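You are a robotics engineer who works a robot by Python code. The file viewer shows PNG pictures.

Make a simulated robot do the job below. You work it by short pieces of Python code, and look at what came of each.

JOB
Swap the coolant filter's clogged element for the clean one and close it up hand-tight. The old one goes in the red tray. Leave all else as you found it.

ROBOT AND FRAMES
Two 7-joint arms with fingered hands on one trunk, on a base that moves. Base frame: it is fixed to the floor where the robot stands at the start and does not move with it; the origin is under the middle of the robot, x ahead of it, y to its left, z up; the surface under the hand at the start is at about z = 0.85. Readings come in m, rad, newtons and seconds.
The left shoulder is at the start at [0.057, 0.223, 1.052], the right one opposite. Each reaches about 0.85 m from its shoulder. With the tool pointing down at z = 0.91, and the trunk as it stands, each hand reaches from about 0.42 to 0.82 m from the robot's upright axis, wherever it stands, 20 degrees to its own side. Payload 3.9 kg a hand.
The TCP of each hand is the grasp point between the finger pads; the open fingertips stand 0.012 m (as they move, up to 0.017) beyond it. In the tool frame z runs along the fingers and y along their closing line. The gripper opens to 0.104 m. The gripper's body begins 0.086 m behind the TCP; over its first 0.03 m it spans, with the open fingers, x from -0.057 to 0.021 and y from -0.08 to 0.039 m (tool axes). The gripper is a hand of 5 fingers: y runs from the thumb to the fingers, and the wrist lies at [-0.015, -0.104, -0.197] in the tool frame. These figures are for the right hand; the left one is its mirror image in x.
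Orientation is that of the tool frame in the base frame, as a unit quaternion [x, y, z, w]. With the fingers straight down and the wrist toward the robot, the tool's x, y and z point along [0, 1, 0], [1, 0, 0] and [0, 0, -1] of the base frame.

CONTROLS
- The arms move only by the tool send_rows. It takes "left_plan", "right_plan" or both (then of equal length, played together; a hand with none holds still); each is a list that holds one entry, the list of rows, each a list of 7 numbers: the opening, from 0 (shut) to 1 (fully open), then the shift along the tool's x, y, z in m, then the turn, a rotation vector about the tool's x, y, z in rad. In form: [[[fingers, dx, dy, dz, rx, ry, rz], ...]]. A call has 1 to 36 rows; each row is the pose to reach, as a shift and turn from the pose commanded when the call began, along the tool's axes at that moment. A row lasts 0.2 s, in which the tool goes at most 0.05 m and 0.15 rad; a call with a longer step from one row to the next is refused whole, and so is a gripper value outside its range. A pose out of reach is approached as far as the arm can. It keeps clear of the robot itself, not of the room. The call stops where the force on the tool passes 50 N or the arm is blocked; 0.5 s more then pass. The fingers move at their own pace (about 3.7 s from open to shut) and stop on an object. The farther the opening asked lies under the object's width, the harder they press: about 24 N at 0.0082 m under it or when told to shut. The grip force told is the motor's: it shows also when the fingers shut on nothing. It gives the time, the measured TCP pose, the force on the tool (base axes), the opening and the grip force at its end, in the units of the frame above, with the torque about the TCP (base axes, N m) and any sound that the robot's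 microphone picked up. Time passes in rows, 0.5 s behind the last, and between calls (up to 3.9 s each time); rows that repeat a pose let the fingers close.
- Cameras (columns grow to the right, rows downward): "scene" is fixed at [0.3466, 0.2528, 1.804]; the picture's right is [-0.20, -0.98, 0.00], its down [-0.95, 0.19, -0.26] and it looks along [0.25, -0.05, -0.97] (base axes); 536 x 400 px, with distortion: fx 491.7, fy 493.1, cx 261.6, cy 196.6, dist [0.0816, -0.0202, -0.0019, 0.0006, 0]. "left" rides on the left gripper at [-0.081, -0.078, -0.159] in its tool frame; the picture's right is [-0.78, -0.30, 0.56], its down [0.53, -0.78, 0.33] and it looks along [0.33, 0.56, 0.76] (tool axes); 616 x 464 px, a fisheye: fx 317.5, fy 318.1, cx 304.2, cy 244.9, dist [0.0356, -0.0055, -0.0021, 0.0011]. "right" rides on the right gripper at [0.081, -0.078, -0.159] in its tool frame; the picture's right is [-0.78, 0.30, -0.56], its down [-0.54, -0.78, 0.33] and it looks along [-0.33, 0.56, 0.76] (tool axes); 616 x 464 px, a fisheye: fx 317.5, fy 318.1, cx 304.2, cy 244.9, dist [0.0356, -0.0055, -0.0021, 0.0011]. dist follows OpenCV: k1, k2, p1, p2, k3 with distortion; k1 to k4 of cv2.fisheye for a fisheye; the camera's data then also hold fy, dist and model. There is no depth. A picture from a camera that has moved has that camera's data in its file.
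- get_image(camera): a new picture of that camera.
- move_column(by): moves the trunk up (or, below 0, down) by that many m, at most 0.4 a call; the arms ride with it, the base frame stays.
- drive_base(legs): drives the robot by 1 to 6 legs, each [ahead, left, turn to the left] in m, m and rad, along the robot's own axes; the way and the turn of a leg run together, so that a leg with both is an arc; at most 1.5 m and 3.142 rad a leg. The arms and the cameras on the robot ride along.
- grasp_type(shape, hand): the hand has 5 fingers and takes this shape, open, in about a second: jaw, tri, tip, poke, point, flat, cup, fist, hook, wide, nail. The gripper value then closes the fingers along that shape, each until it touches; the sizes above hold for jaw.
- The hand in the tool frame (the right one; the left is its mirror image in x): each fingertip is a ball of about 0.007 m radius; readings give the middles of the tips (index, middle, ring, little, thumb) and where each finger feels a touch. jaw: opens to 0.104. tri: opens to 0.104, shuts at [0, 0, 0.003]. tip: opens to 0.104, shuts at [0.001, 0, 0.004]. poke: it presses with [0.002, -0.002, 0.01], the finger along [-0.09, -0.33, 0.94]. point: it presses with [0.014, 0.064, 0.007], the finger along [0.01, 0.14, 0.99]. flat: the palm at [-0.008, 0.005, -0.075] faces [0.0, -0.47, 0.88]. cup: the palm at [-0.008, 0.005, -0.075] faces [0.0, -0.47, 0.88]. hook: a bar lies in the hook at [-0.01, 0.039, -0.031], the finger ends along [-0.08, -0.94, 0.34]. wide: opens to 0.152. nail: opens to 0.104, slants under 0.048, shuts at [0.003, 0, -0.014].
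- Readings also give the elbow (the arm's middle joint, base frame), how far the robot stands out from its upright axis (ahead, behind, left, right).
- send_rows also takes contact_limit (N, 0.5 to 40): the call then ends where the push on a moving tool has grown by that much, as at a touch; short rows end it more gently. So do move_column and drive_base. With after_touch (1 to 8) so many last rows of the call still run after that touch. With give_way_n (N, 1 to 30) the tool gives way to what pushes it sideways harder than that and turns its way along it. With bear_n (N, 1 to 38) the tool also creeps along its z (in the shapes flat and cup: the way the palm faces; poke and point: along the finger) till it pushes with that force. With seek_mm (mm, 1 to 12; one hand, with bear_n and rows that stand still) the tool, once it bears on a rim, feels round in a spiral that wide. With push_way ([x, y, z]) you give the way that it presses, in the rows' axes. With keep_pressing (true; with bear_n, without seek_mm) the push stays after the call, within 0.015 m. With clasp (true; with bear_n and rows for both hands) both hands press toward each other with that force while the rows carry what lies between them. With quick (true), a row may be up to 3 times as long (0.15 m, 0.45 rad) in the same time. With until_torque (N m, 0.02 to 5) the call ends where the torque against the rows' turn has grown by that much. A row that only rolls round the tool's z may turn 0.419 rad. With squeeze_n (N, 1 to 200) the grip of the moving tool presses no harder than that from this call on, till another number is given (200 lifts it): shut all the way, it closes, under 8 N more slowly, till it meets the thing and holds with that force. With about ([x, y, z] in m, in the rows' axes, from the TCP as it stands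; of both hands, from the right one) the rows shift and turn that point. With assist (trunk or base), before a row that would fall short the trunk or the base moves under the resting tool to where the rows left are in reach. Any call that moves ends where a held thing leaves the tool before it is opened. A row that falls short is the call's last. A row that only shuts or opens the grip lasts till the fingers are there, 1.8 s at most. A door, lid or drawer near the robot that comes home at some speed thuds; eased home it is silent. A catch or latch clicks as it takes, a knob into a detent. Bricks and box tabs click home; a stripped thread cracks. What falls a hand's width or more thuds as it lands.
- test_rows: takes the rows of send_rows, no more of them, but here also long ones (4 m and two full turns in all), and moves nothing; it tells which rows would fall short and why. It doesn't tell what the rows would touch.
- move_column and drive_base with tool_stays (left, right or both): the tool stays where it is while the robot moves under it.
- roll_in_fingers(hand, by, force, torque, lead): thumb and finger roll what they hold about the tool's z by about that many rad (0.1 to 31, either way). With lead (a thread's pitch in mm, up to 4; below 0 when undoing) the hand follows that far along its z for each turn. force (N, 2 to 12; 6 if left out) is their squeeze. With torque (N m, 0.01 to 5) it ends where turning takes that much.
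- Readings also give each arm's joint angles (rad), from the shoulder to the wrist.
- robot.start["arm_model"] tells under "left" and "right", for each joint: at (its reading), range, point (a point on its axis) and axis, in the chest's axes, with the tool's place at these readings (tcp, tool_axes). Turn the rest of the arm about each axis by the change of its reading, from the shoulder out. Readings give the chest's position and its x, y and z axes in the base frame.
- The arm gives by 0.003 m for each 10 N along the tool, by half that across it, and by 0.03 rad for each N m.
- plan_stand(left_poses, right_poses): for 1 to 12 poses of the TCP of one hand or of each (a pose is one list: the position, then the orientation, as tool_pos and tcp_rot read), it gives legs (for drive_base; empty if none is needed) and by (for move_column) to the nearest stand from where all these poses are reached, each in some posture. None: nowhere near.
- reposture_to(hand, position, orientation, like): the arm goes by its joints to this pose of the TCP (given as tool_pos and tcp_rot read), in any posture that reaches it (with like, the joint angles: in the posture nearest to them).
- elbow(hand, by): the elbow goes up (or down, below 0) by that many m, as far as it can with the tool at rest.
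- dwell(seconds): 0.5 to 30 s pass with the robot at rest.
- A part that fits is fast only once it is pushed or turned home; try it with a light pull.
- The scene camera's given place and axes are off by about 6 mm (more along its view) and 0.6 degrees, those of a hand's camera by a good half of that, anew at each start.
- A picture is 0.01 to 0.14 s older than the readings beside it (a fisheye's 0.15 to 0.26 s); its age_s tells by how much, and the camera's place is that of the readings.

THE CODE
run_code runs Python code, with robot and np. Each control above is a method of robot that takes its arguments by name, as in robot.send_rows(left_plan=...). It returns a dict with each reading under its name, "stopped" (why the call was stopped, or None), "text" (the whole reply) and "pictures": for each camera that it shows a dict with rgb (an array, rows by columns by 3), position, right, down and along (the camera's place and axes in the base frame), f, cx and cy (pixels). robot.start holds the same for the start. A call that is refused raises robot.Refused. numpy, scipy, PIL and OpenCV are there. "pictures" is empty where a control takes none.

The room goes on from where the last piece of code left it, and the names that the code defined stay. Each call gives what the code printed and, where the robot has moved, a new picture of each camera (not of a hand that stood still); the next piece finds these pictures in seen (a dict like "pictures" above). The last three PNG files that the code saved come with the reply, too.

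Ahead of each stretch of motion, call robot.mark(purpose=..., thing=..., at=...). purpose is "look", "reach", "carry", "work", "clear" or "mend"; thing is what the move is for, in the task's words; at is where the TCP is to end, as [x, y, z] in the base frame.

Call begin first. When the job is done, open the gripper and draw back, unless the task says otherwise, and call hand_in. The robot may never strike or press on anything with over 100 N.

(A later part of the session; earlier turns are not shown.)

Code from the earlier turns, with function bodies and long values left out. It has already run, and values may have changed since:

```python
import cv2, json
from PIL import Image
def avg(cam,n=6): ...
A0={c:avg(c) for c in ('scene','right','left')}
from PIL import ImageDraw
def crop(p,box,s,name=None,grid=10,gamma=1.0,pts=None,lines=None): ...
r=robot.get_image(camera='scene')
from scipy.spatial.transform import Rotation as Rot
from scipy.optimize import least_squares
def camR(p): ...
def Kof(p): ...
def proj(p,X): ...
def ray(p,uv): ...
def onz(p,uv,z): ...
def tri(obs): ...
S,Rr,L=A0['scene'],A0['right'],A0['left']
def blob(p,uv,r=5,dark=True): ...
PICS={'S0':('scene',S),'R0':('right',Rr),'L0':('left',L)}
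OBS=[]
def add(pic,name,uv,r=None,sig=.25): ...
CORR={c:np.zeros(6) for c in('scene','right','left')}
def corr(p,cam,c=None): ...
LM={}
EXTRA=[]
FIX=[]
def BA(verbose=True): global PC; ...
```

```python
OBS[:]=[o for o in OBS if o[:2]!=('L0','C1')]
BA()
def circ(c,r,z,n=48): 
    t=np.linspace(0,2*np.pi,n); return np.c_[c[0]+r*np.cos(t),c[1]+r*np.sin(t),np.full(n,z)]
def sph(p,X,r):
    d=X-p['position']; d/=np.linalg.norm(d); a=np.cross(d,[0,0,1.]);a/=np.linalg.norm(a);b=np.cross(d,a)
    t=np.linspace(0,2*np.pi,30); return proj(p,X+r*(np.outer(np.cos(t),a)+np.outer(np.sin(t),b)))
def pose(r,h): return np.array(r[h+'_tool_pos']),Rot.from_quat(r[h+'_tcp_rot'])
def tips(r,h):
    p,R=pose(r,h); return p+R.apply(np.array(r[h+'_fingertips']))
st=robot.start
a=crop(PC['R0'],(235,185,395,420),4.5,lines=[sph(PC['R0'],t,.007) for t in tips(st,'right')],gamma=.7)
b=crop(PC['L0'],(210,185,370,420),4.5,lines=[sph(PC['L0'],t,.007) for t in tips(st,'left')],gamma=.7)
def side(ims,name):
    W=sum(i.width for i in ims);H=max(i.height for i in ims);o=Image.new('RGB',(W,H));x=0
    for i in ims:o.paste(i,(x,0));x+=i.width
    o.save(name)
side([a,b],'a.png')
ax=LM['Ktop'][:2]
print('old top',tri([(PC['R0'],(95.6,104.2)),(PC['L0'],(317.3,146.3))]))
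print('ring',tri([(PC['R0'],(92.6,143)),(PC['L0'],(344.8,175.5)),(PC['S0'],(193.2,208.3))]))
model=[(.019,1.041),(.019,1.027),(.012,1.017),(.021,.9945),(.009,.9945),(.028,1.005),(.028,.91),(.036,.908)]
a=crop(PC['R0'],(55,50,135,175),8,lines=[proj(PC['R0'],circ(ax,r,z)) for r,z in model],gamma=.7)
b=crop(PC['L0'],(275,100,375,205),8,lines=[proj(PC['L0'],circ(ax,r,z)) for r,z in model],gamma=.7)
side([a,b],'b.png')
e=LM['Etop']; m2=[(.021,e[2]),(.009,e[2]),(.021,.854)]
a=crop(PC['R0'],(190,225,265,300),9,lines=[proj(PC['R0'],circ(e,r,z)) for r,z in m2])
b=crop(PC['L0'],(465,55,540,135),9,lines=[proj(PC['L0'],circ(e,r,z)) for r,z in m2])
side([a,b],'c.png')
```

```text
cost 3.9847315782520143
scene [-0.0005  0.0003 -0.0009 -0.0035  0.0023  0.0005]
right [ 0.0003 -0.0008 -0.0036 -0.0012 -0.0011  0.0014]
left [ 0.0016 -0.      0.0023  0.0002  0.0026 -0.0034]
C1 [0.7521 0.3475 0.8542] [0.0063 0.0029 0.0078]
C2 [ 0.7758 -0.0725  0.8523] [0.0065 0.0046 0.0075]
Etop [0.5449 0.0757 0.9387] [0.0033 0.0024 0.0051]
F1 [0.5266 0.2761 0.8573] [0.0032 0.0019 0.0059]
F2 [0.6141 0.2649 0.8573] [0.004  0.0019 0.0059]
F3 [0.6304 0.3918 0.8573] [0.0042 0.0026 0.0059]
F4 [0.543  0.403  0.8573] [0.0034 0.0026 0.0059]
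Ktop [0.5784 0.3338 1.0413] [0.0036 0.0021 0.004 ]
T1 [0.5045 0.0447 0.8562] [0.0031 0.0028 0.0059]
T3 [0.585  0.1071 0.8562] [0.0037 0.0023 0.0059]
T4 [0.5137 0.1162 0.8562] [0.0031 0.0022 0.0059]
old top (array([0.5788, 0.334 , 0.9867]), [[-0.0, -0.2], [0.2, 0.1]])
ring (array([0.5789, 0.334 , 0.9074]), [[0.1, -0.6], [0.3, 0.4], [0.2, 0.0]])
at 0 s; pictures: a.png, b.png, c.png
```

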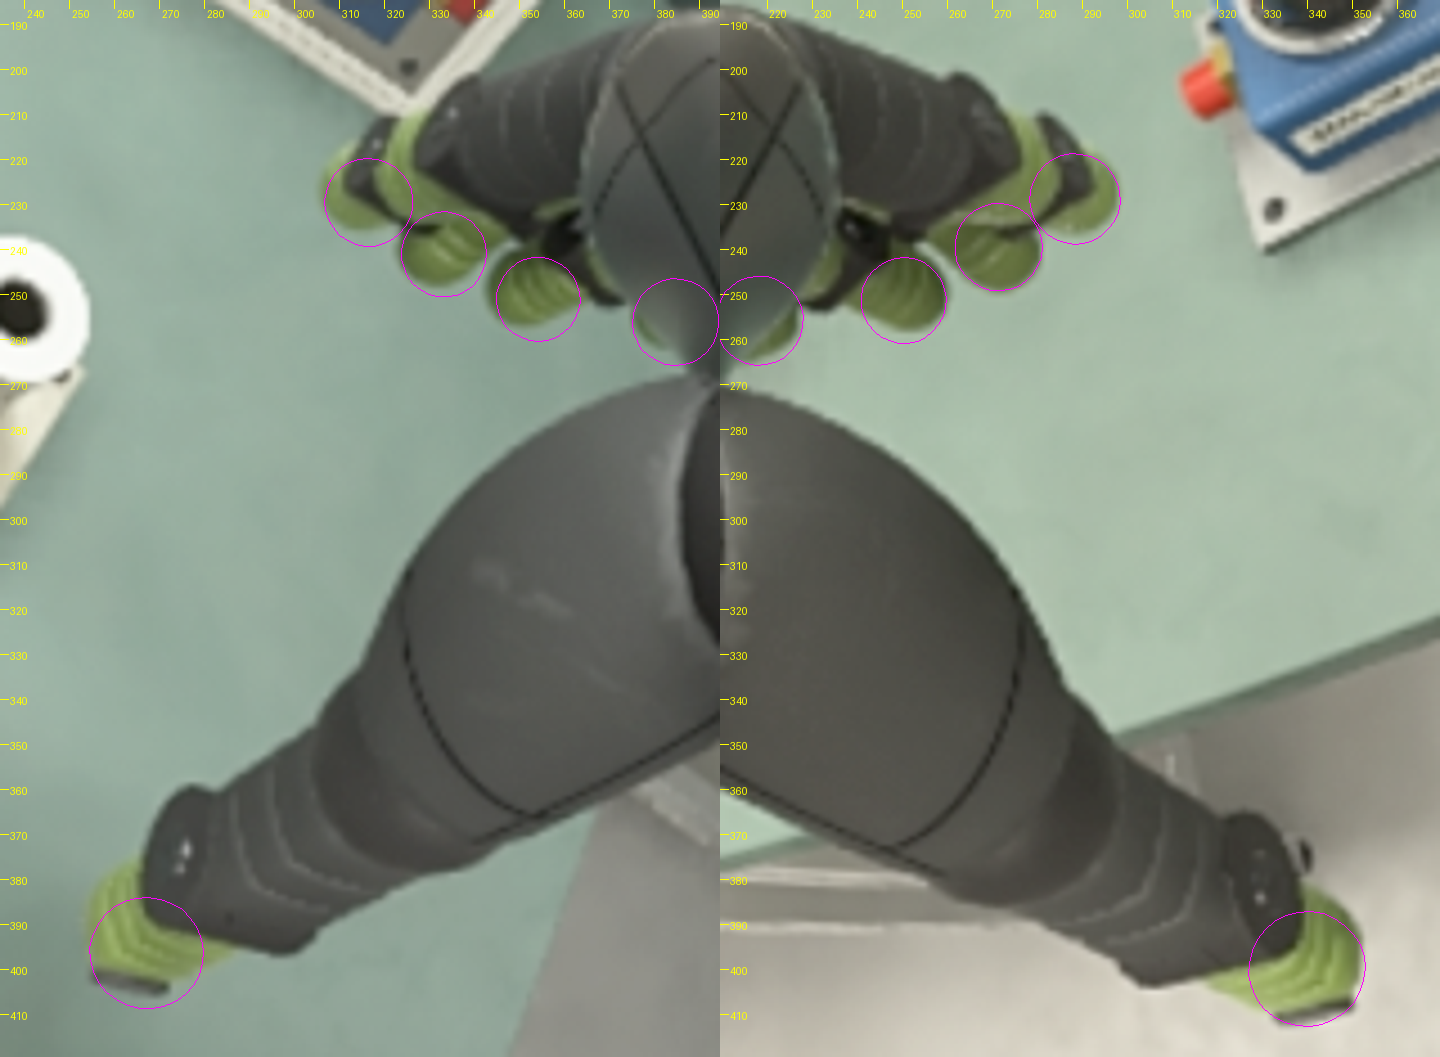

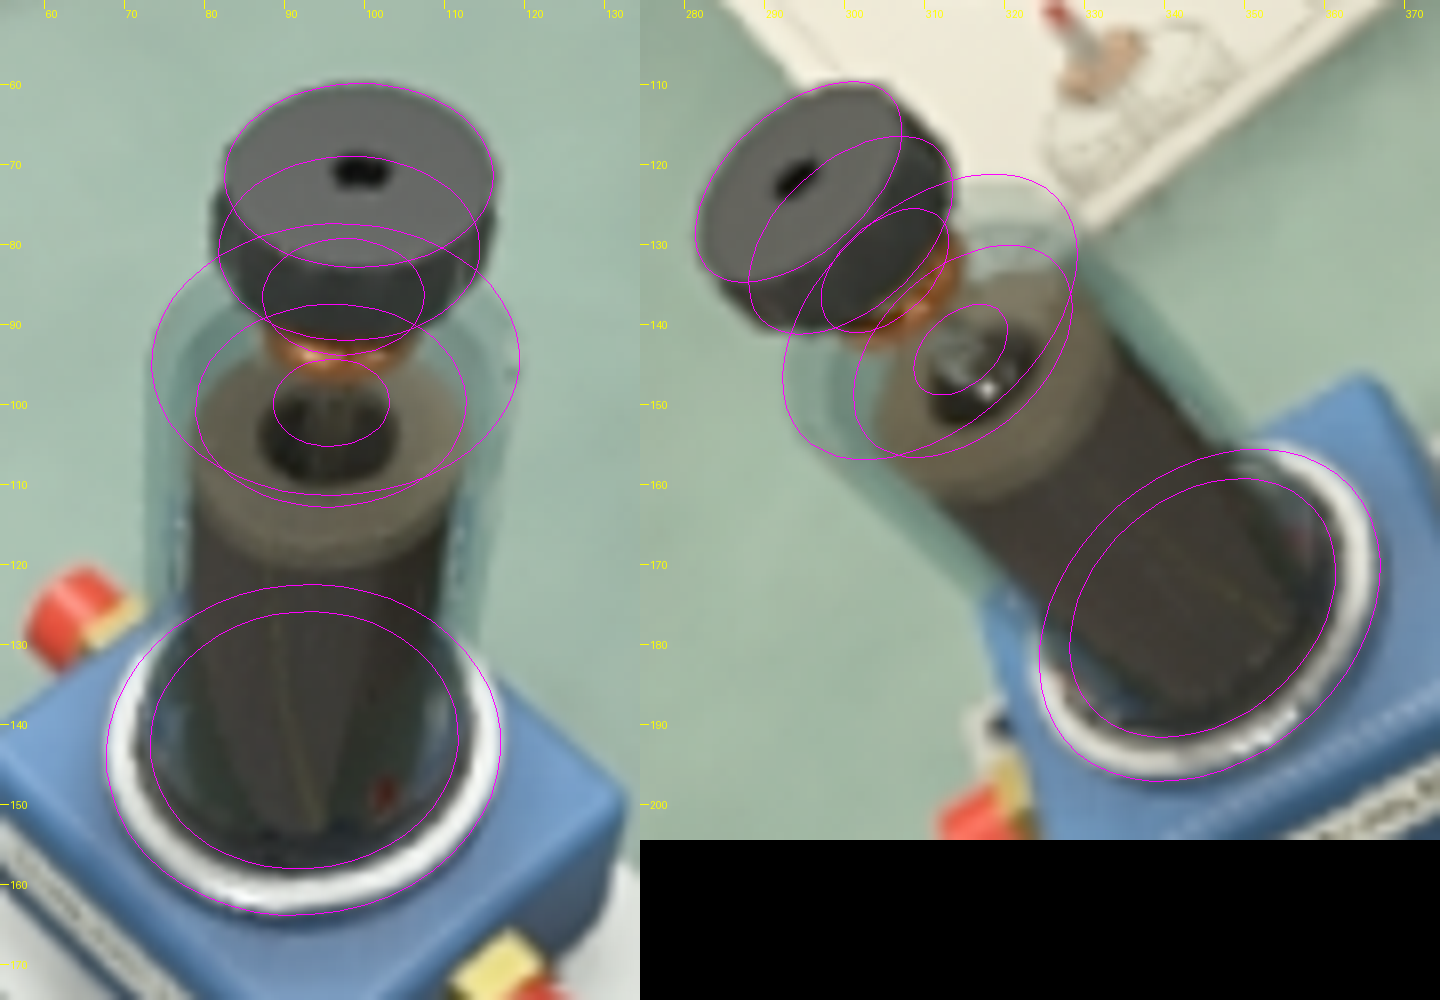

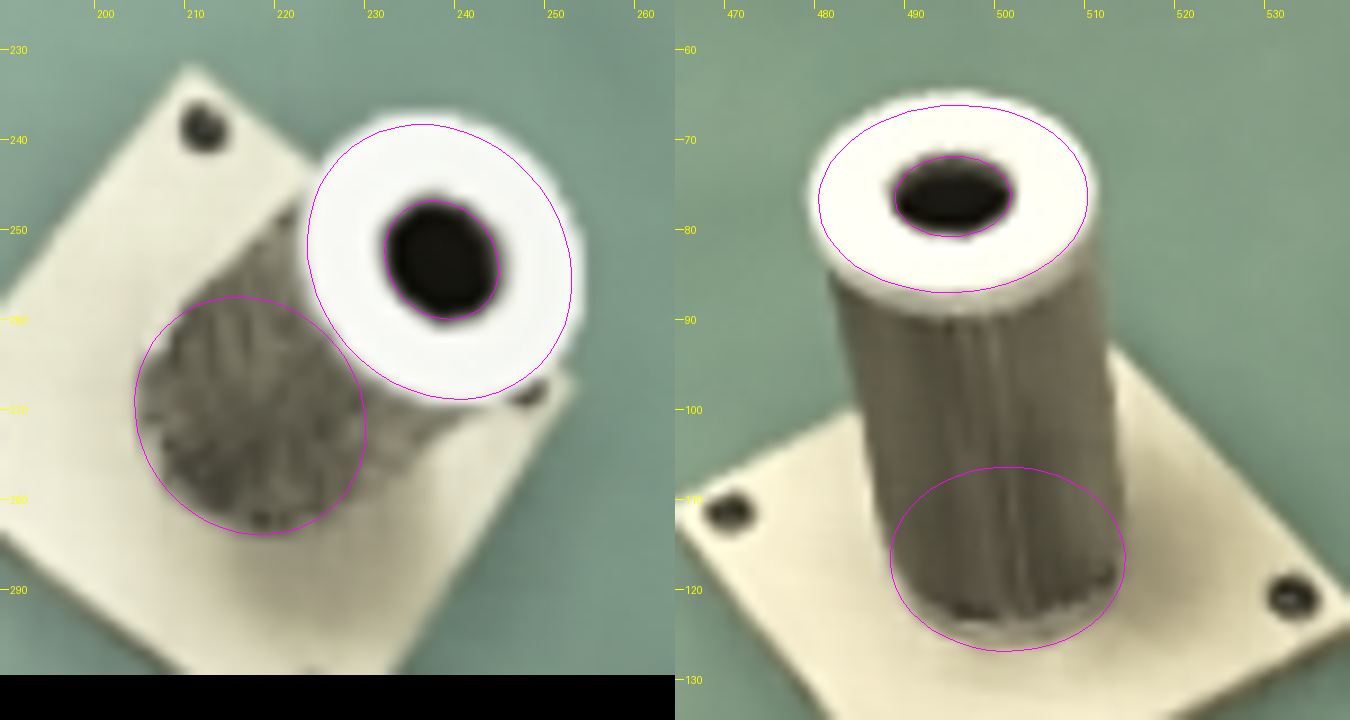

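```python
a=crop(PC['S0'],(0,115,70,225),8); b=crop(PC['R0'],(0,0,90,70),9); side([a,b],'a.png')
print('table edge',onz(PC['S0'],[(0,336),(120,327),(300,312),(470,10),(495,170)],.85))
print('base front',onz(PC['S0'],[(350,334),(282,398)],.2))
print('tray rim',onz(PC['S0'],[(36,131),(34,207),(0,132),(0,209)],.885))
def Q(yaw,tilt=0):
    return Rot.from_euler('z',yaw,degrees=True)*Rot.from_euler('y',-tilt,degrees=True)*Rot.from_matrix(np.array([[0,1,0],[1,0,0],[0,0,-1.]]).T)
def PQ(p,yaw,tilt=0): return list(map(float,p))+list(map(float,Q(yaw,tilt).as_quat()))
print(robot.plan_stand(left_poses=[PQ([.578,.334,.98],-10),PQ([.578,.334,1.14],-10),PQ([.72,.71,.93],10)],right_poses=[PQ([.578,.334,.98],40),PQ([.578,.334,1.15],40),PQ([.545,.076,.93],30)])['text'])
print(robot.plan_stand(left_poses=[PQ([.578,.334,.98],-10),PQ([.578,.334,1.14],-10),PQ([.72,.71,.93],30),PQ([.545,.076,.93],-30)])['text'])
```

```text
table edge [[ 0.4285  0.7222  0.85  ]
 [ 0.3981  0.5094  0.85  ]
 [ 0.3559  0.1756  0.85  ]
 [ 0.9071 -0.3252  0.85  ]
 [ 0.5495 -0.2672  0.85  ]]
base front [[ 0.2671 -0.0154  0.2   ]
 [ 0.1298  0.2318  0.2   ]]
tray rim [[0.8    0.6111 0.885 ]
 [0.6474 0.6292 0.885 ]
 [0.8109 0.6783 0.885 ]
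 [0.656  0.6903 0.885 ]]
legs: [[0.15, 0.225, 0.0]]
by: 0.0
legs: [[0.15, 0.15, 0.0]]
by: 0.0
at 0 s; pictures: scene, a.png
```

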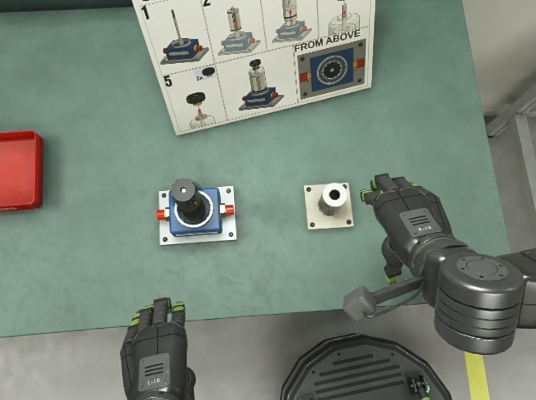

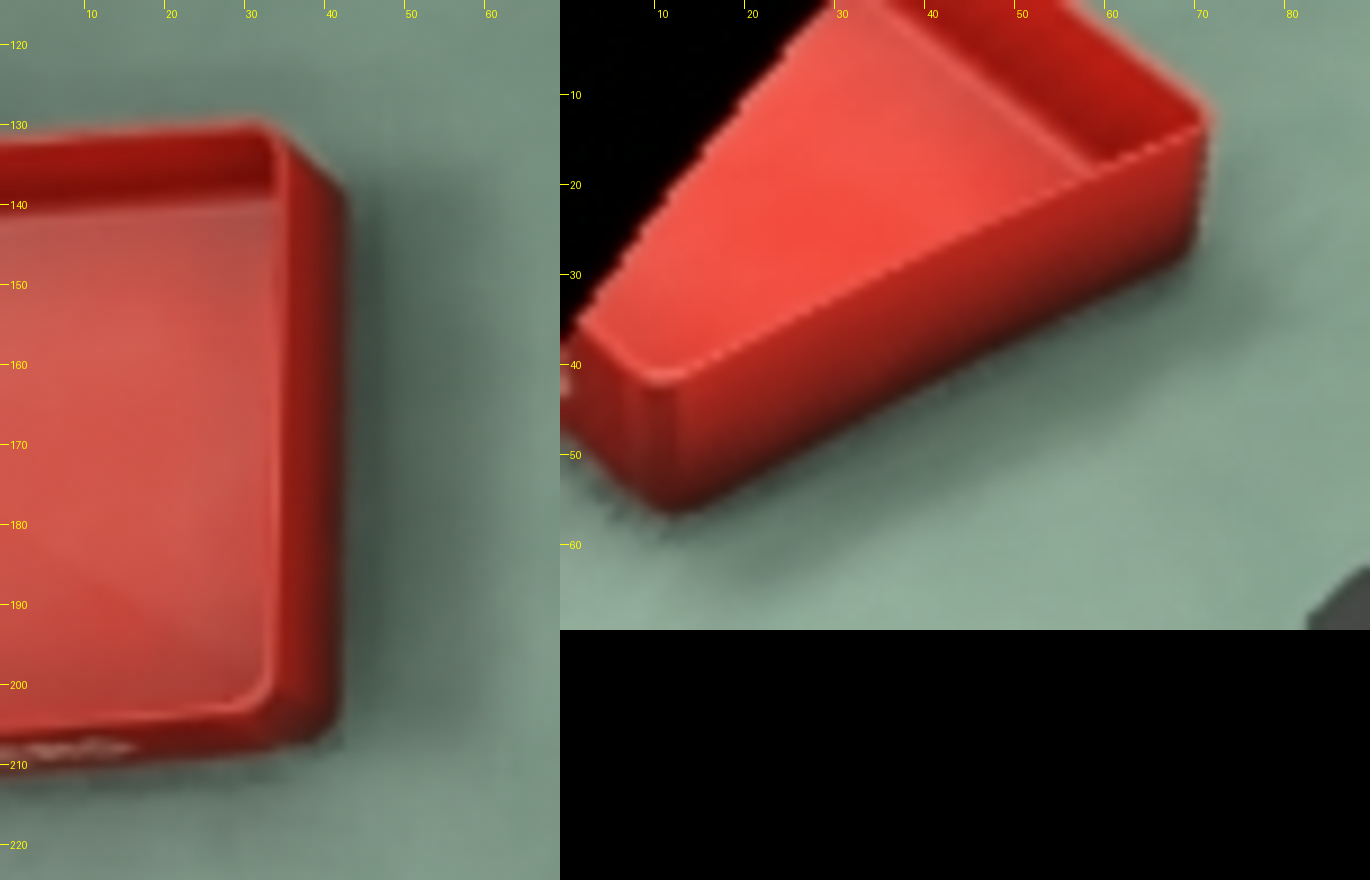

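```python
AM=robot.start['arm_model']
def fk(h,q,allp=False):
    m=AM[h]; R=np.eye(3); t=np.zeros(3); pts=[]
    for i in range(7):
        a=np.array(m['axis'][i]); a/=np.linalg.norm(a); p=np.array(m['point'][i]); pts.append(R@p+t)
        Ri=cv2.Rodrigues(a*(q[i]-m['at'][i]))[0]
        t=R@(p-Ri@p)+t; R=R@Ri
    T=np.array(m['tool_axes']).T
    return (R@np.array(m['tcp'])+t,R@T)+((np.array(pts),) if allp else ())
def chest(r): return np.array(r['chest position']),np.array(r['chest axes']).T
cp,cR=chest(st)
for h in('left','right'):
    p,R=fk(h,st[h+'_joint angles']); print(cp+cR@p,(cR@R).round(2).tolist())
def ik(h,p,R,cp,cR,q0,w=.003):
    lo,hi=np.array(AM[h]['range']).T
    pc=cR.T@(np.array(p)-cp); Rc=cR.T@R.as_matrix()
    def f(q):
        a,B=fk(h,q); return np.r_[a-pc,.3*cv2.Rodrigues(Rc.T@B)[0].ravel(),w*(q-q0),w*2*((2*q-lo-hi)/(hi-lo))**5]
    s=least_squares(f,np.clip(q0,lo+1e-3,hi-1e-3),bounds=(lo,hi)); return s.x,np.linalg.norm(s.fun[:6])
print('tray',tri([(PC['S0'],(34,131)),(PC['R0'],(71,12))]),tri([(PC['S0'],(32,202)),(PC['R0'],(11,41.5))]))
for dx,dy in((0,.3),(.06,.28),(.1,.26)):
    print('stand',dx,dy)
    c2=cp+[dx,dy,0]
    for h,p,yaw in[('right',[.578,.334,.98],40),('right',[.578,.334,1.15],40),('right',[.545,.076,.93],40),('right',[.5,.19,.86],40),('left',[.578,.334,.98],-30),('left',[.578,.334,1.14],-30),('left',[.71,.69,.93],15),('left',[.71,.69,1.02],15),('left',[.5,.5,.855],-30)]:
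        q,e=ik(h,p,Q(yaw),c2,cR,np.array(st[h+'_joint angles'])); print(h,p,yaw,q.round(2),round(e,4),(c2+cR@fk(h,q,True)[2][3]).round(2))
```

```text
[0.3322 0.3608 1.1096] [[0.0, 1.0, -0.0], [1.0, -0.0, 0.0], [0.0, -0.0, -1.0]]
[0.4292 0.0665 1.1425] [[-0.0, 1.0, 0.0], [1.0, 0.0, 0.0], [0.0, 0.0, -1.0]]
tray (array([0.7975, 0.6129, 0.8908]), [[-0.1, 0.2], [0.3, -0.0]]) (array([0.658 , 0.631 , 0.8864]), [[0.1, -0.3], [-0.3, 0.1]])
stand 0 0.3
right [0.578, 0.334, 0.98] 40 [ 1.96  0.32 -1.5   1.44 -1.67  1.16 -2.66] 0.0002 [ 0.37 -0.01  1.12]
right [0.578, 0.334, 1.15] 40 [ 2.18  0.16 -1.3   1.03 -1.52  1.45 -2.88] 0.0004 [0.35 0.04 1.2 ]
right [0.545, 0.076, 0.93] 40 [ 1.84  1.02 -1.47  1.8  -1.57  1.1  -3.  ] 0.0123 [ 0.24 -0.19  1.07]
right [0.5, 0.19, 0.86] 40 [ 1.87  0.84 -1.71  2.   -1.84  0.92 -2.57] 0.0002 [ 0.29 -0.15  1.08]
left [0.578, 0.334, 0.98] -30 [-1.12  2.57  1.55  1.67  1.44 -1.1   0.66] 0.0241 [0.33 0.68 1.13]
left [0.578, 0.334, 1.14] -30 [-0.83  2.57  1.57  1.52  1.74 -1.21  0.51] 0.0551 [0.3  0.68 1.21]
left [0.71, 0.69, 0.93] 15 [-0.95  2.49  0.84  0.98  1.78 -0.86  0.57] 0.0006 [0.3  0.71 1.16]
left [0.71, 0.69, 1.02] 15 [-0.89  2.53  0.99  0.83  1.79 -1.07  0.44] 0.0008 [0.3  0.7  1.18]
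left [0.5, 0.5, 0.855] -30 [-0.68  2.27  0.64  2.04  1.4  -0.52  0.7 ] 0.0002 [0.23 0.76 1.19]
stand 0.06 0.28
right [0.578, 0.334, 0.98] 40 [ 1.99  0.33 -1.5   1.65 -1.72  1.19 -2.44] 0.0001 [ 0.42 -0.03  1.13]
right [0.578, 0.334, 1.15] 40 [ 2.21  0.21 -1.3   1.28 -1.5   1.46 -2.66] 0.0002 [0.4  0.01 1.21]
right [0.545, 0.076, 0.93] 40 [ 1.86  1.11 -1.47  2.02 -1.58  1.11 -2.89] 0.0004 [ 0.28 -0.23  1.07]
right [0.5, 0.19, 0.86] 40 [ 1.86  0.86 -1.69  2.21 -1.97  1.01 -2.35] 0.0001 [ 0.34 -0.18  1.08]
left [0.578, 0.334, 0.98] -30 [-0.8   2.56  1.21  1.85  1.6  -0.94  0.8 ] 0.0005 [0.35 0.67 1.21]
left [0.578, 0.334, 1.14] -30 [-0.75  2.57  1.56  1.6   1.79 -1.3   0.58] 0.018 [0.34 0.66 1.22]
left [0.71, 0.69, 0.93] 15 [ 1.42  0.83 -0.75  1.31  0.85 -1.49  0.48] 0.0001 [0.34 0.74 0.99]
left [0.71, 0.69, 1.02] 15 [-0.66  2.37  0.78  1.19  1.79 -1.    0.56] 0.0003 [0.31 0.72 1.21]
left [0.5, 0.5, 0.855] -30 [-0.51  2.12  0.5   2.25  1.28 -0.57  0.77] 0.0002 [0.24 0.78 1.18]
stand 0.1 0.26
right [0.578, 0.334, 0.98] 40 [ 2.02  0.3  -1.5   1.76 -1.75  1.22 -2.29] 0.0001 [ 0.46 -0.04  1.14]
right [0.578, 0.334, 1.15] 40 [ 2.25  0.2  -1.3   1.4  -1.49  1.47 -2.53] 0.0001 [ 0.44 -0.01  1.22]
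right [0.545, 0.076, 0.93] 40 [ 1.91  1.14 -1.5   2.17 -1.62  1.11 -2.75] 0.0002 [ 0.31 -0.25  1.08]
right [0.5, 0.19, 0.86] 40 [ 1.85  0.82 -1.67  2.34 -2.05  1.09 -2.18] 0.0002 [ 0.39 -0.19  1.08]
left [0.578, 0.334, 0.98] -30 [-0.69  2.48  1.13  2.02  1.6  -0.91  0.87] 0.0003 [0.37 0.67 1.22]
left [0.578, 0.334, 1.14] -30 [-0.52  2.55  1.32  1.68  1.98 -1.21  0.57] 0.0005 [0.34 0.65 1.27]
left [0.71, 0.69, 0.93] 15 [ 1.33  0.96 -0.68  1.47  0.91 -1.51  0.5 ] 0.0001 [0.34 0.74 0.99]
left [0.71, 0.69, 1.02] 15 [-0.5   2.27  0.64  1.35  1.79 -0.98  0.58] 0.0002 [0.31 0.73 1.22]
left [0.5, 0.5, 0.855] -30 [-0.33  1.96  0.35  2.37  1.27 -0.64  0.69] 0.0003 [0.24 0.78 1.16]
at 0 s; pictures: none, as the robot has not moved
```

```python
c2=cp+[.09,.27,0]
for h,ps,yaws in[('right',([.578,.334,.98],[.578,.334,1.04],[.578,.334,1.15],[.545,.076,.93],[.52,.19,.86]),(-20,0,20,40,60)),('left',([.578,.334,.98],[.578,.334,1.14],[.71,.69,.93],[.55,.5,.86]),(-40,-20,0,20))]:
  for p in ps:
    for yaw in yaws:
        q,e=ik(h,p,Q(yaw),c2,cR,np.array(st[h+'_joint angles'])); print(h,p,yaw,q.round(2),round(e,4),(c2+cR@fk(h,q,True)[2][3]).round(2))
```

```text
right [0.578, 0.334, 0.98] -20 [ 2.29  0.02 -1.77  1.6  -1.64  1.58 -1.27] 0.0001 [0.43 0.06 1.22]
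right [0.578, 0.334, 0.98] 0 [ 2.2   0.15 -1.67  1.71 -1.77  1.47 -1.56] 0.0 [0.44 0.02 1.2 ]
right [0.578, 0.334, 0.98] 20 [ 2.1   0.25 -1.58  1.76 -1.81  1.34 -1.91] 0.0 [ 0.45 -0.02  1.17]
right [0.578, 0.334, 0.98] 40 [ 2.01  0.33 -1.5   1.75 -1.74  1.21 -2.34] 0.0001 [ 0.45 -0.04  1.14]
right [0.578, 0.334, 0.98] 60 [ 1.89  0.35 -1.38  1.67 -1.59  1.18 -2.82] 0.0003 [ 0.46 -0.05  1.11]
right [0.578, 0.334, 1.04] -20 [ 2.39  0.02 -1.74  1.51 -1.54  1.62 -1.38] 0.0001 [0.41 0.06 1.25]
right [0.578, 0.334, 1.04] 0 [ 2.29  0.14 -1.62  1.62 -1.66  1.51 -1.66] 0.0 [0.42 0.02 1.22]
right [0.578, 0.334, 1.04] 20 [ 2.19  0.24 -1.51  1.67 -1.7   1.4  -2.01] 0.0 [ 0.44 -0.01  1.19]
right [0.578, 0.334, 1.04] 40 [ 2.08  0.3  -1.41  1.65 -1.63  1.3  -2.41] 0.0001 [ 0.44 -0.03  1.16]
right [0.578, 0.334, 1.04] 60 [ 1.95  0.3  -1.26  1.58 -1.54  1.32 -2.86] 0.0003 [ 0.46 -0.03  1.12]
right [0.578, 0.334, 1.15] -20 [ 2.55 -0.03 -1.69  1.22 -1.41  1.72 -1.63] 0.0001 [0.37 0.08 1.29]
right [0.578, 0.334, 1.15] 0 [ 2.46  0.09 -1.55  1.35 -1.5   1.61 -1.88] 0.0001 [0.39 0.04 1.27]
right [0.578, 0.334, 1.15] 20 [ 2.35  0.17 -1.42  1.4  -1.53  1.52 -2.2 ] 0.0001 [0.41 0.01 1.24]
right [0.578, 0.334, 1.15] 40 [ 2.24  0.21 -1.3   1.38 -1.49  1.47 -2.56] 0.0001 [ 0.43 -0.    1.21]
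right [0.578, 0.334, 1.15] 60 [ 2.11  0.19 -1.12  1.3  -1.44  1.51 -2.95] 0.0004 [0.45 0.   1.18]
right [0.545, 0.076, 0.93] -20 [ 2.18  0.87 -1.8   2.25 -1.91  1.57 -1.43] 0.0001 [ 0.35 -0.19  1.15]
right [0.545, 0.076, 0.93] 0 [ 2.05  1.01 -1.65  2.27 -1.94  1.42 -1.85] 0.0001 [ 0.33 -0.22  1.11]
right [0.545, 0.076, 0.93] 20 [ 1.98  1.11 -1.58  2.22 -1.82  1.22 -2.3 ] 0.0001 [ 0.31 -0.24  1.09]
right [0.545, 0.076, 0.93] 40 [ 1.9   1.15 -1.49  2.13 -1.6   1.11 -2.8 ] 0.0003 [ 0.3  -0.24  1.08]
right [0.545, 0.076, 0.93] 60 [ 1.61  1.05 -1.14  2.13 -1.57  1.26 -3.  ] 0.0472 [ 0.32 -0.23  1.04]
right [0.52, 0.19, 0.86] -20 [ 2.1   0.44 -1.91  2.22 -1.97  1.57 -1.  ] 0.0001 [ 0.43 -0.07  1.15]
right [0.52, 0.19, 0.86] 0 [ 1.98  0.6  -1.8   2.29 -2.13  1.46 -1.39] 0.0002 [ 0.42 -0.12  1.12]
right [0.52, 0.19, 0.86] 20 [ 1.87  0.74 -1.7   2.3  -2.14  1.27 -1.82] 0.0002 [ 0.4  -0.16  1.08]
right [0.52, 0.19, 0.86] 40 [ 1.85  0.83 -1.68  2.24 -2.    1.03 -2.29] 0.0001 [ 0.38 -0.18  1.08]
right [0.52, 0.19, 0.86] 60 [ 1.85  0.87 -1.69  2.14 -1.7   0.88 -2.85] 0.0004 [ 0.37 -0.19  1.08]
left [0.578, 0.334, 0.98] -40 [-0.73  2.49  1.14  1.94  1.73 -0.84  0.59] 0.0003 [0.36 0.68 1.22]
left [0.578, 0.334, 0.98] -20 [-0.75  2.54  1.21  1.99  1.5  -1.04  1.1 ] 0.0004 [0.37 0.66 1.22]
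left [0.578, 0.334, 0.98] 0 [-1.    2.57  1.52  2.    1.31 -1.48  1.45] 0.0076 [0.41 0.65 1.16]
left [0.578, 0.334, 0.98] 20 [-1.03  2.57  1.56  2.02  1.3  -1.66  1.74] 0.0364 [0.41 0.65 1.16]
left [0.578, 0.334, 1.14] -40 [-0.58  2.56  1.35  1.61  2.05 -1.18  0.35] 0.0005 [0.34 0.66 1.26]
left [0.578, 0.334, 1.14] -20 [-0.69  2.57  1.55  1.69  1.75 -1.39  0.82] 0.008 [0.36 0.65 1.24]
left [0.578, 0.334, 1.14] 0 [-0.68  2.57  1.56  1.76  1.64 -1.54  1.2 ] 0.0294 [0.36 0.65 1.24]
left [0.578, 0.334, 1.14] 20 [-0.68  2.57  1.57  1.8   1.6  -1.69  1.52] 0.0565 [0.36 0.65 1.24]
left [0.71, 0.69, 0.93] -40 [ 1.45  0.86 -0.65  1.02  1.42 -1.53 -0.67] 0.0002 [0.36 0.73 1.  ]
left [0.71, 0.69, 0.93] -20 [ 1.36  0.91 -0.62  1.24  1.25 -1.44 -0.23] 0.0002 [0.35 0.75 0.99]
left [0.71, 0.69, 0.93] 0 [ 1.33  0.93 -0.65  1.38  1.04 -1.45  0.2 ] 0.0001 [0.34 0.75 0.99]
left [0.71, 0.69, 0.93] 20 [-0.64  2.29  0.58  1.45  1.6  -0.83  0.88] 0.0002 [0.32 0.73 1.19]
left [0.55, 0.5, 0.86] -40 [-0.52  2.14  0.49  2.12  1.68 -0.49  0.22] 0.0001 [0.28 0.76 1.18]
left [0.55, 0.5, 0.86] -20 [-0.54  2.15  0.54  2.22  1.2  -0.65  0.99] 0.0002 [0.28 0.76 1.18]
left [0.55, 0.5, 0.86] 0 [-0.6   2.22  0.63  2.28  1.04 -0.91  1.49] 0.0002 [0.3  0.75 1.19]
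left [0.55, 0.5, 0.86] 20 [-0.69  2.32  0.75  2.28  1.08 -1.18  1.86] 0.0003 [0.33 0.72 1.19]
at 0 s; pictures: none, as the robot has not moved
```

```python
def show(r,hs=('left','right')):
    print('t',r.get('time_s'),'stopped:',r['stopped'])
    for h in hs:
        if h+'_tool_pos' not in r: continue
        p,R=pose(r,h); e=(R*Q(0).inv()).as_euler('ZYX',degrees=True)
        print(h,p,'ypr',e.round(2),'F',r[h+'_force'],'T',r[h+'_torque'],'gap',r[h+'_finger_gap'],'grip',r[h+'_grip_force'],'\n   q',r[h+'_joint angles'],'\n   tips',r[h+'_fingertips'])
    for l in r['text'].split('\n'):
        if l.split(':')[0] not in st: print('  >',l)
robot.mark(purpose='reach',thing='knob of the coolant filter',at=[.578,.334,1.037])
r=robot.drive_base(legs=[[.09,.27,0]]); print(r['text'])
r=robot.grasp_type(shape='tip',hand='right'); show(r)
```

```text
time_s: 2.7
left_tool_pos: [0.4211, 0.6326, 1.1082]
left_tcp_rot: [0.704, 0.71, 0.0, -0.001]
left_force: [1.0, 0.4, 0.6]
left_torque: [0.0, 0.03, -0.01]
left_finger_gap: 0.1035
left_grip_force: 0.1
left_shape: jaw
left_fingertips: [[-0.0054, 0.0579, 0.0027], [0.0106, 0.0597, 0.0034], [0.0289, 0.0597, 0.0002], [0.043, 0.0569, -0.0197], [0.0001, -0.0596, 0.003]]
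left_joint angles: [0.719, 1.92, 0.234, 2.121, 1.937, -1.501, 0.593]
left_elbow: [0.1004, 0.7945, 1.1597]
right_tool_pos: [0.5215, 0.3398, 1.1407]
right_tcp_rot: [0.703, 0.711, -0.001, 0.0]
right_force: [0.1, 0.1, -0.2]
right_torque: [0.02, -0.02, -0.05]
right_finger_gap: 0.1035
right_grip_force: 0.0
right_shape: jaw
right_fingertips: [[0.006, 0.058, 0.0029], [-0.0107, 0.0595, 0.0043], [-0.0279, 0.0596, -0.0004], [-0.0425, 0.0571, -0.019], [0.0002, -0.0599, 0.0015]]
right_joint angles: [2.379, 0.106, -1.354, 1.543, -1.58, 1.787, -1.707]
right_elbow: [0.4097, 0.0322, 1.2513]
trunk travel left (down, up): [-0.176, 0.215]
robot x, y, heading: [0.094, 0.2666, 0.01]
stands out: [0.507, 0.424, 0.609, 0.298]
chest position: [0.1096, 0.2684, 1.0581]
chest axes: [[0.9862, 0.0087, -0.1653], [-0.0091, 1.0, -0.0018], [0.1653, 0.0033, 0.9862]]
t 3.6 stopped: None
left [0.4215 0.6312 1.1085] ypr [0.49 0.08 0.08] F [0.3, -1.3, 0.0] T [-0.03, 0.01, 0.02] gap 0.1035 grip 0.1 
   q [0.721, 1.92, 0.232, 2.121, 1.937, -1.503, 0.592] 
   tips [[-0.0054, 0.0579, 0.0027], [0.0106, 0.0597, 0.0034], [0.0289, 0.0597, 0.0002], [0.043, 0.0569, -0.0197], [0.0001, -0.0596, 0.003]]
right [0.5214 0.3403 1.1406] ypr [ 0.49  0.08 -0.08] F [1.5, -0.6, 0.1] T [-0.02, 0.04, 0.0] gap 0.1035 grip 0.0 
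   q [2.379, 0.106, -1.354, 1.543, -1.58, 1.787, -1.705] 
   tips [[0.0002, 0.0578, 0.0037], [-0.0093, -0.0035, -0.0466], [-0.025, -0.006, -0.0528], [-0.037, -0.0089, -0.057], [0.0002, -0.0599, 0.0015]]
at 4 s; pictures: scene, right, left
```

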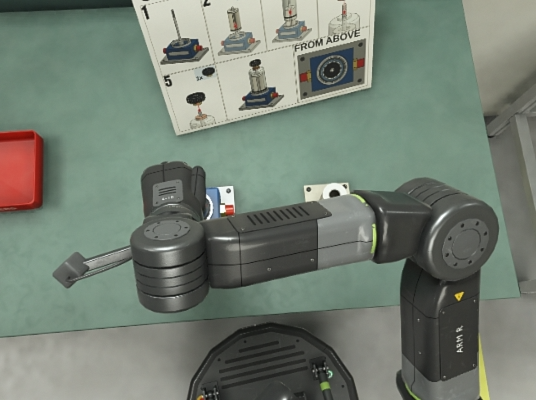

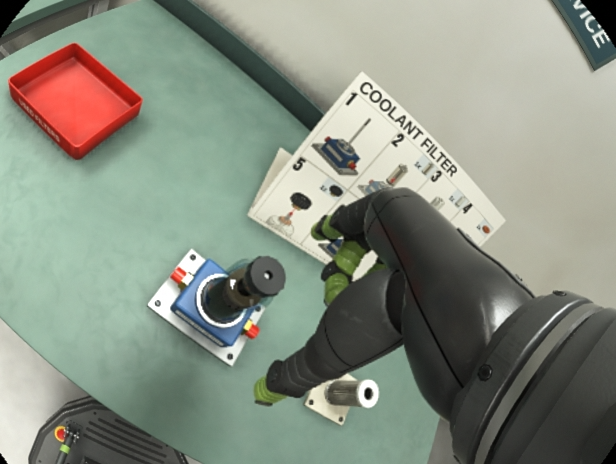

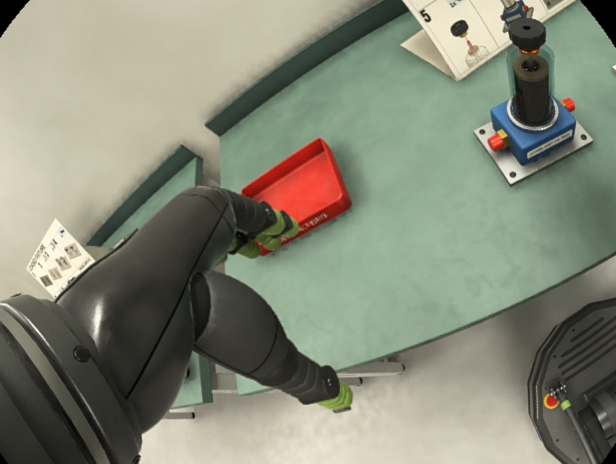

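```python
PICS['R1']=('right',avg('right')); PICS['L1']=('left',avg('left'))
for k in('R1','L1'):
    pc=corr(PICS[k][1],PICS[k][0]); print(k,PICS[k][1]['position'])
    for n in LM: print(n,proj(pc,LM[n]).round(1))
pr=corr(PICS['R1'][1],'right'); pl=corr(PICS['L1'][1],'left')
crop(pr,(140,240,300,372),8,'a.png',gamma=.7,pts=proj(pr,list(LM.values())))
crop(pl,(465,5,600,190),6.5,'b.png',gamma=.7,pts=proj(pl,list(LM.values())))
side([crop(pl,(500,10,560,80),13,gamma=.6),crop(pl,(235,130,360,265),5)],'c.png')
```

```text
R1 [0.4414 0.4217 1.3007]
C1 [[247.8 215.1]]
C2 [[406.  314.2]]
Etop [[367.1 393.2]]
F1 [[229.2 355.6]]
F2 [[257.3 308.1]]
F3 [[192.6 256.7]]
F4 [[157.3 302.5]]
Ktop [[267.9 274.2]]
T1 [[340. 419.]]
T3 [[326.6 364.8]]
T4 [[310.3 401.9]]
L1 [0.3453 0.5517 1.2661]
C1 [[457.7  79.9]]
C2 [[589.8  -9.9]]
Etop [[655.  34.]]
F1 [[582.8 137.1]]
F2 [[547.3  97.8]]
F3 [[481.4 131.7]]
F4 [[512.  174.5]]
Ktop [[525.7  27.1]]
T1 [[673.   82.1]]
T3 [[618.6  67.4]]
T4 [[648.6  96. ]]
at 4 s; pictures: a.png, b.png, c.png
```

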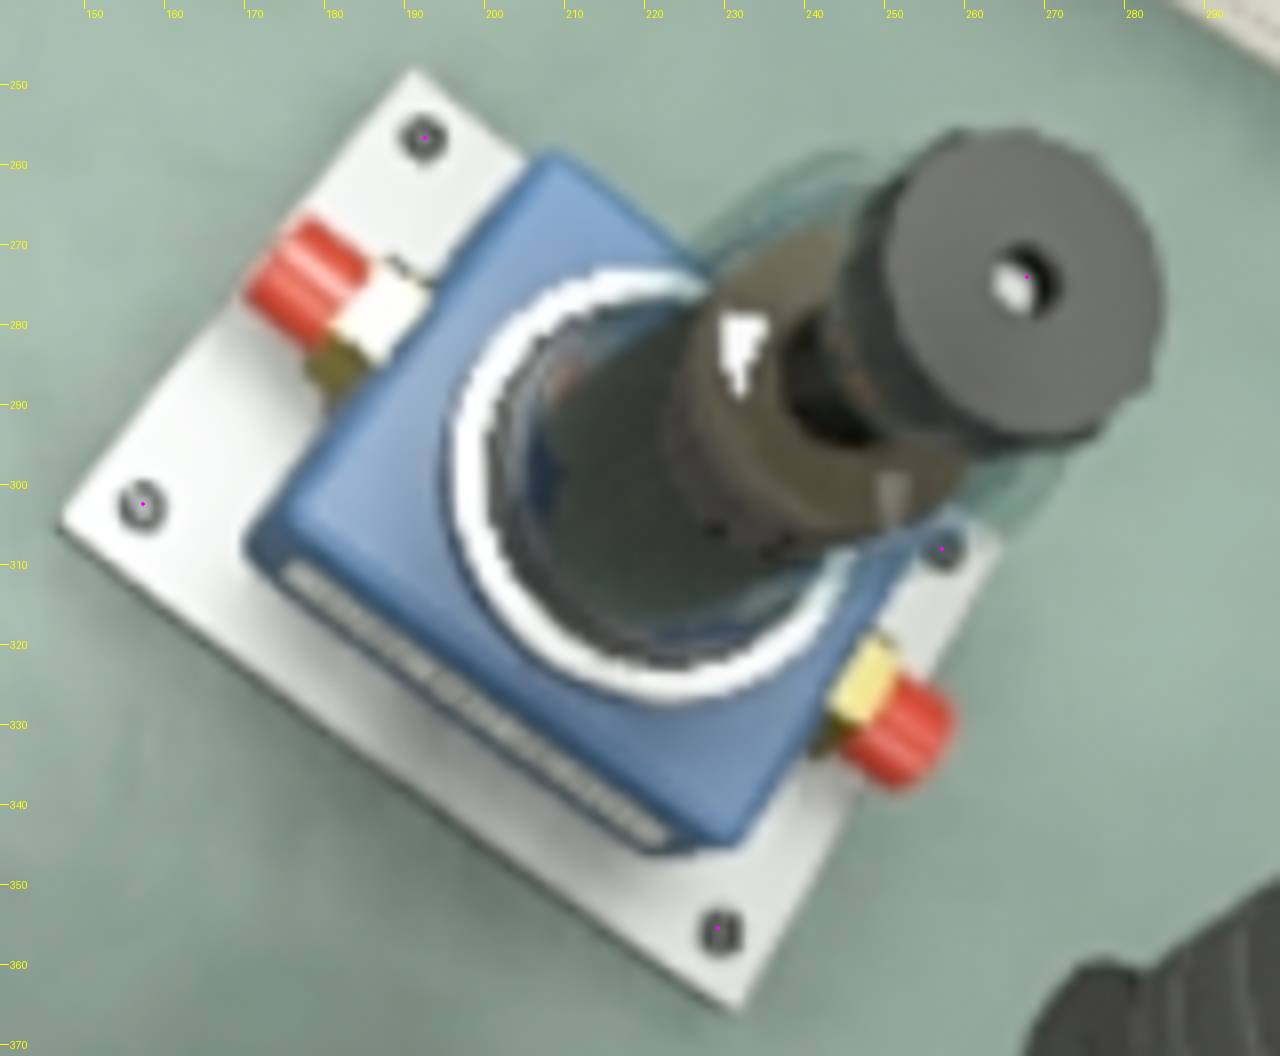

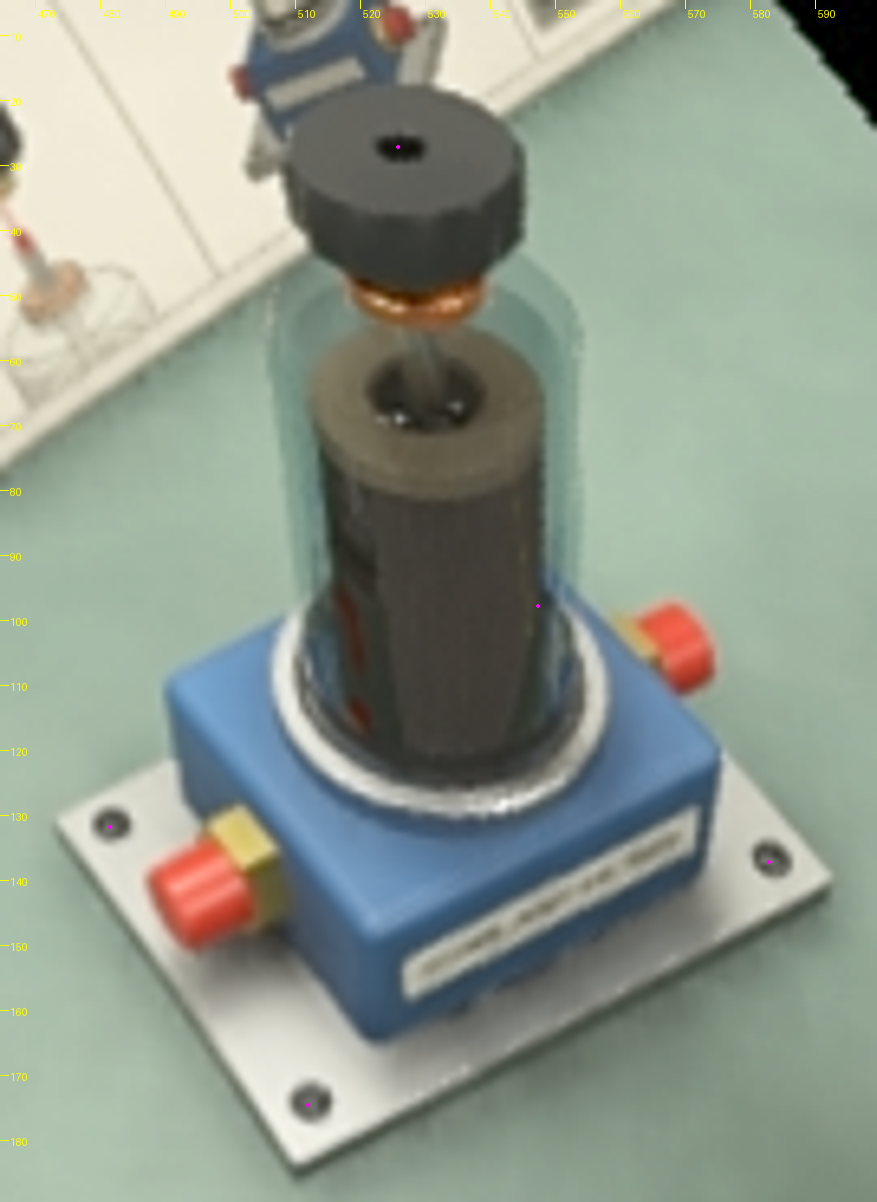

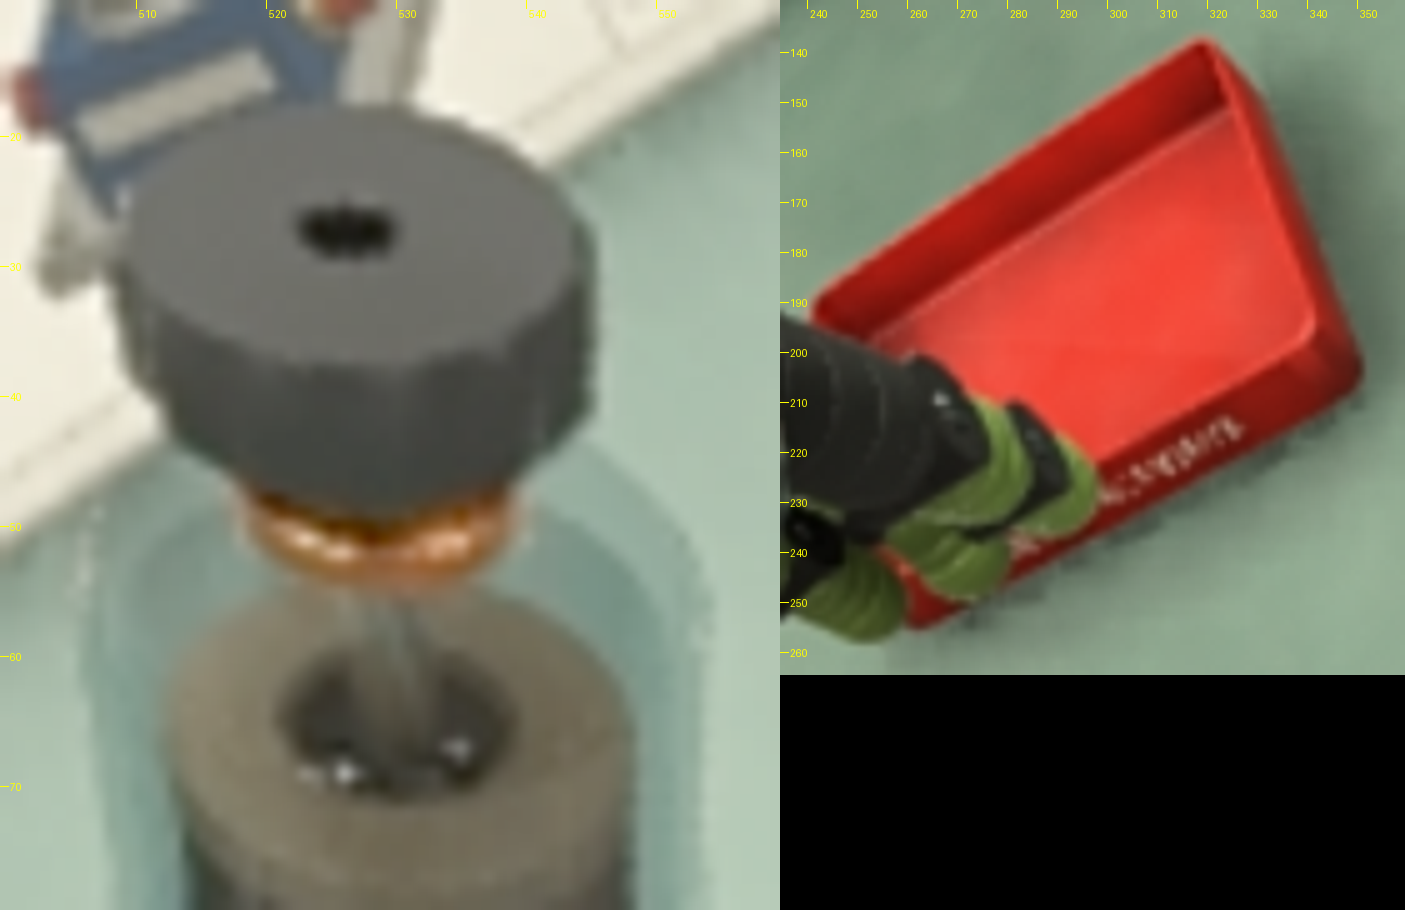

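```python
def addauto(pic,names,r=4):
    pc=corr(PICS[pic][1],PICS[pic][0])
    for n in names:
        uv=proj(pc,LM[n])[0]; got=add(pic,n,tuple(uv),9 if n=='Etop' else r); print(pic,n,(np.array(got)-uv).round(2))
addauto('R1',['F1','F3','F4','T1','T4','Etop']); add('R1','Ktop',(267.8,274.6)); 
addauto('L1',['F1','F3','F4']); add('L1','Ktop',(526.2,27.3))
BA()
from scipy.spatial.transform import Slerp
from scipy.interpolate import CubicSpline
LAST=r
def upd(x):
    global LAST; LAST=x; return x
def mkrows(h,poses,base=None):
    p0,R0=base or pose(LAST,h)
    return [[float(np.clip(g,0,1))]+list(map(float,R0.inv().apply(np.array(p)-p0)))+list(map(float,(R0.inv()*R).as_rotvec())) for p,R,g in poses]
def path(h,way,R1,g0,g1,step=.03,n=None,rad=.03,base=None,gspan=(0,1),rspan=(0,1),hold=0):
    """smooth path through waypoints with rounded corners, eased"""
    p0,R0=base or pose(LAST,h); W=[p0]+[np.array(w,float) for w in way]
    pts=[W[0]]
    for i in range(1,len(W)-1):
        a,b,c=W[i-1],W[i],W[i+1]; d=min(rad,np.linalg.norm(a-b)/2,np.linalg.norm(c-b)/2)
        A=b+(a-b)/np.linalg.norm(a-b)*d; C=b+(c-b)/np.linalg.norm(c-b)*d
        pts+=[(1-t)**2*A+2*t*(1-t)*b+t*t*C for t in np.linspace(0,1,12)]
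    pts.append(W[-1]); pts=np.array(pts); s=np.r_[0,np.cumsum(np.linalg.norm(np.diff(pts,axis=0),axis=1)+1e-9)]
    ang=(R0.inv()*R1).magnitude()
    if n is None: n=int(max(2,np.ceil(1.5*s[-1]/step),np.ceil(1.5*ang/(rspan[1]-rspan[0])/.13)))
    t=np.arange(1,n+1)/n; e=t*t*(3-2*t); sl=Slerp([0,1],Rot.concatenate([R0,R1]))
    sp=lambda x,a:float(np.clip((x-a[0])/(a[1]-a[0]),0,1))
    out=[(np.array([np.interp(x*s[-1],s,pts[:,k]) for k in range(3)]),sl(sp(x,rspan)),g0+(g1-g0)*sp(x,gspan)) for x in e]
    return out+[out[-1]]*hold
def send(h,poses,base=None,**kw):
    return upd(robot.send_rows(**{h+'_plan':[mkrows(h,poses,base)]},**kw))
def test(h,poses): return robot.test_rows(**{h+'_plan':[mkrows(h,poses)]})['text']
AX=LM['Ktop'][:2]+[-.001,0]
ps=path('right',[[AX[0],AX[1],1.10],[AX[0],AX[1],1.062]],Q(15),.56,.56,step=.025)
print(test('right',ps))
r=send('right',ps); show(r,['right'])
```

```text
R1 F1 [0.41 0.62]
R1 F3 [-0.04  0.19]
R1 F4 [0.06 0.54]
R1 T1 [ 0.44 -0.16]
R1 T4 [ 0.43 -0.02]
R1 Etop [ 0.83 -0.  ]
L1 F1 [ 0.5  -0.33]
L1 F3 [ 0.44 -0.33]
L1 F4 [ 0.49 -0.33]
cost 7.154139277377285
scene [-0.0004  0.0009 -0.0001 -0.0031  0.002  -0.0004]
right [ 0.0003 -0.0008 -0.0034 -0.0009 -0.0013  0.002 ]
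left [ 0.0014 -0.0001  0.0021 -0.0002  0.0024 -0.004 ]
C1 [0.7512 0.3476 0.8552] [0.0039 0.0025 0.0055]
C2 [ 0.7753 -0.0715  0.8536] [0.0039 0.0032 0.0049]
Etop [0.5445 0.0762 0.94  ] [0.002  0.0018 0.0024]
F1 [0.5261 0.276  0.8586] [0.0019 0.0017 0.0025]
F2 [0.6134 0.265  0.8586] [0.002  0.0017 0.0025]
F3 [0.6297 0.3917 0.8586] [0.002  0.0017 0.0025]
F4 [0.5424 0.4027 0.8586] [0.0019 0.0017 0.0025]
Ktop [0.5779 0.3338 1.0417] [0.0019 0.0016 0.0021]
T1 [0.5045 0.0452 0.8572] [0.002  0.0019 0.0026]
T3 [0.5847 0.1075 0.8572] [0.0021 0.0018 0.0026]
T4 [0.5136 0.1166 0.8572] [0.002  0.0018 0.0026]
every row is in reach
right fingertips at the last pose, as now bent (base frame): [[0.632, 0.347, 1.06], [0.575, 0.323, 1.109], [0.576, 0.306, 1.116], [0.577, 0.294, 1.12], [0.519, 0.317, 1.061]]
t 6.0 stopped: None
right [0.575  0.3318 1.0638] ypr [15.11  0.09 -0.07] F [-0.6, -0.1, 0.4] T [0.01, -0.03, -0.01] gap 0.0574 grip 0.0 
   q [2.22, 0.225, -1.471, 1.642, -1.684, 1.497, -1.941] 
   tips [[0.0003, 0.036, 0.004], [-0.0084, -0.0039, -0.0471], [-0.0252, -0.007, -0.0555], [-0.0355, -0.008, -0.0625], [-0.0004, -0.0376, 0.0027]]
  > right joints allow a turn about the tool's z of: [1.396, -0.873]
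at 6 s; pictures: scene, right
```

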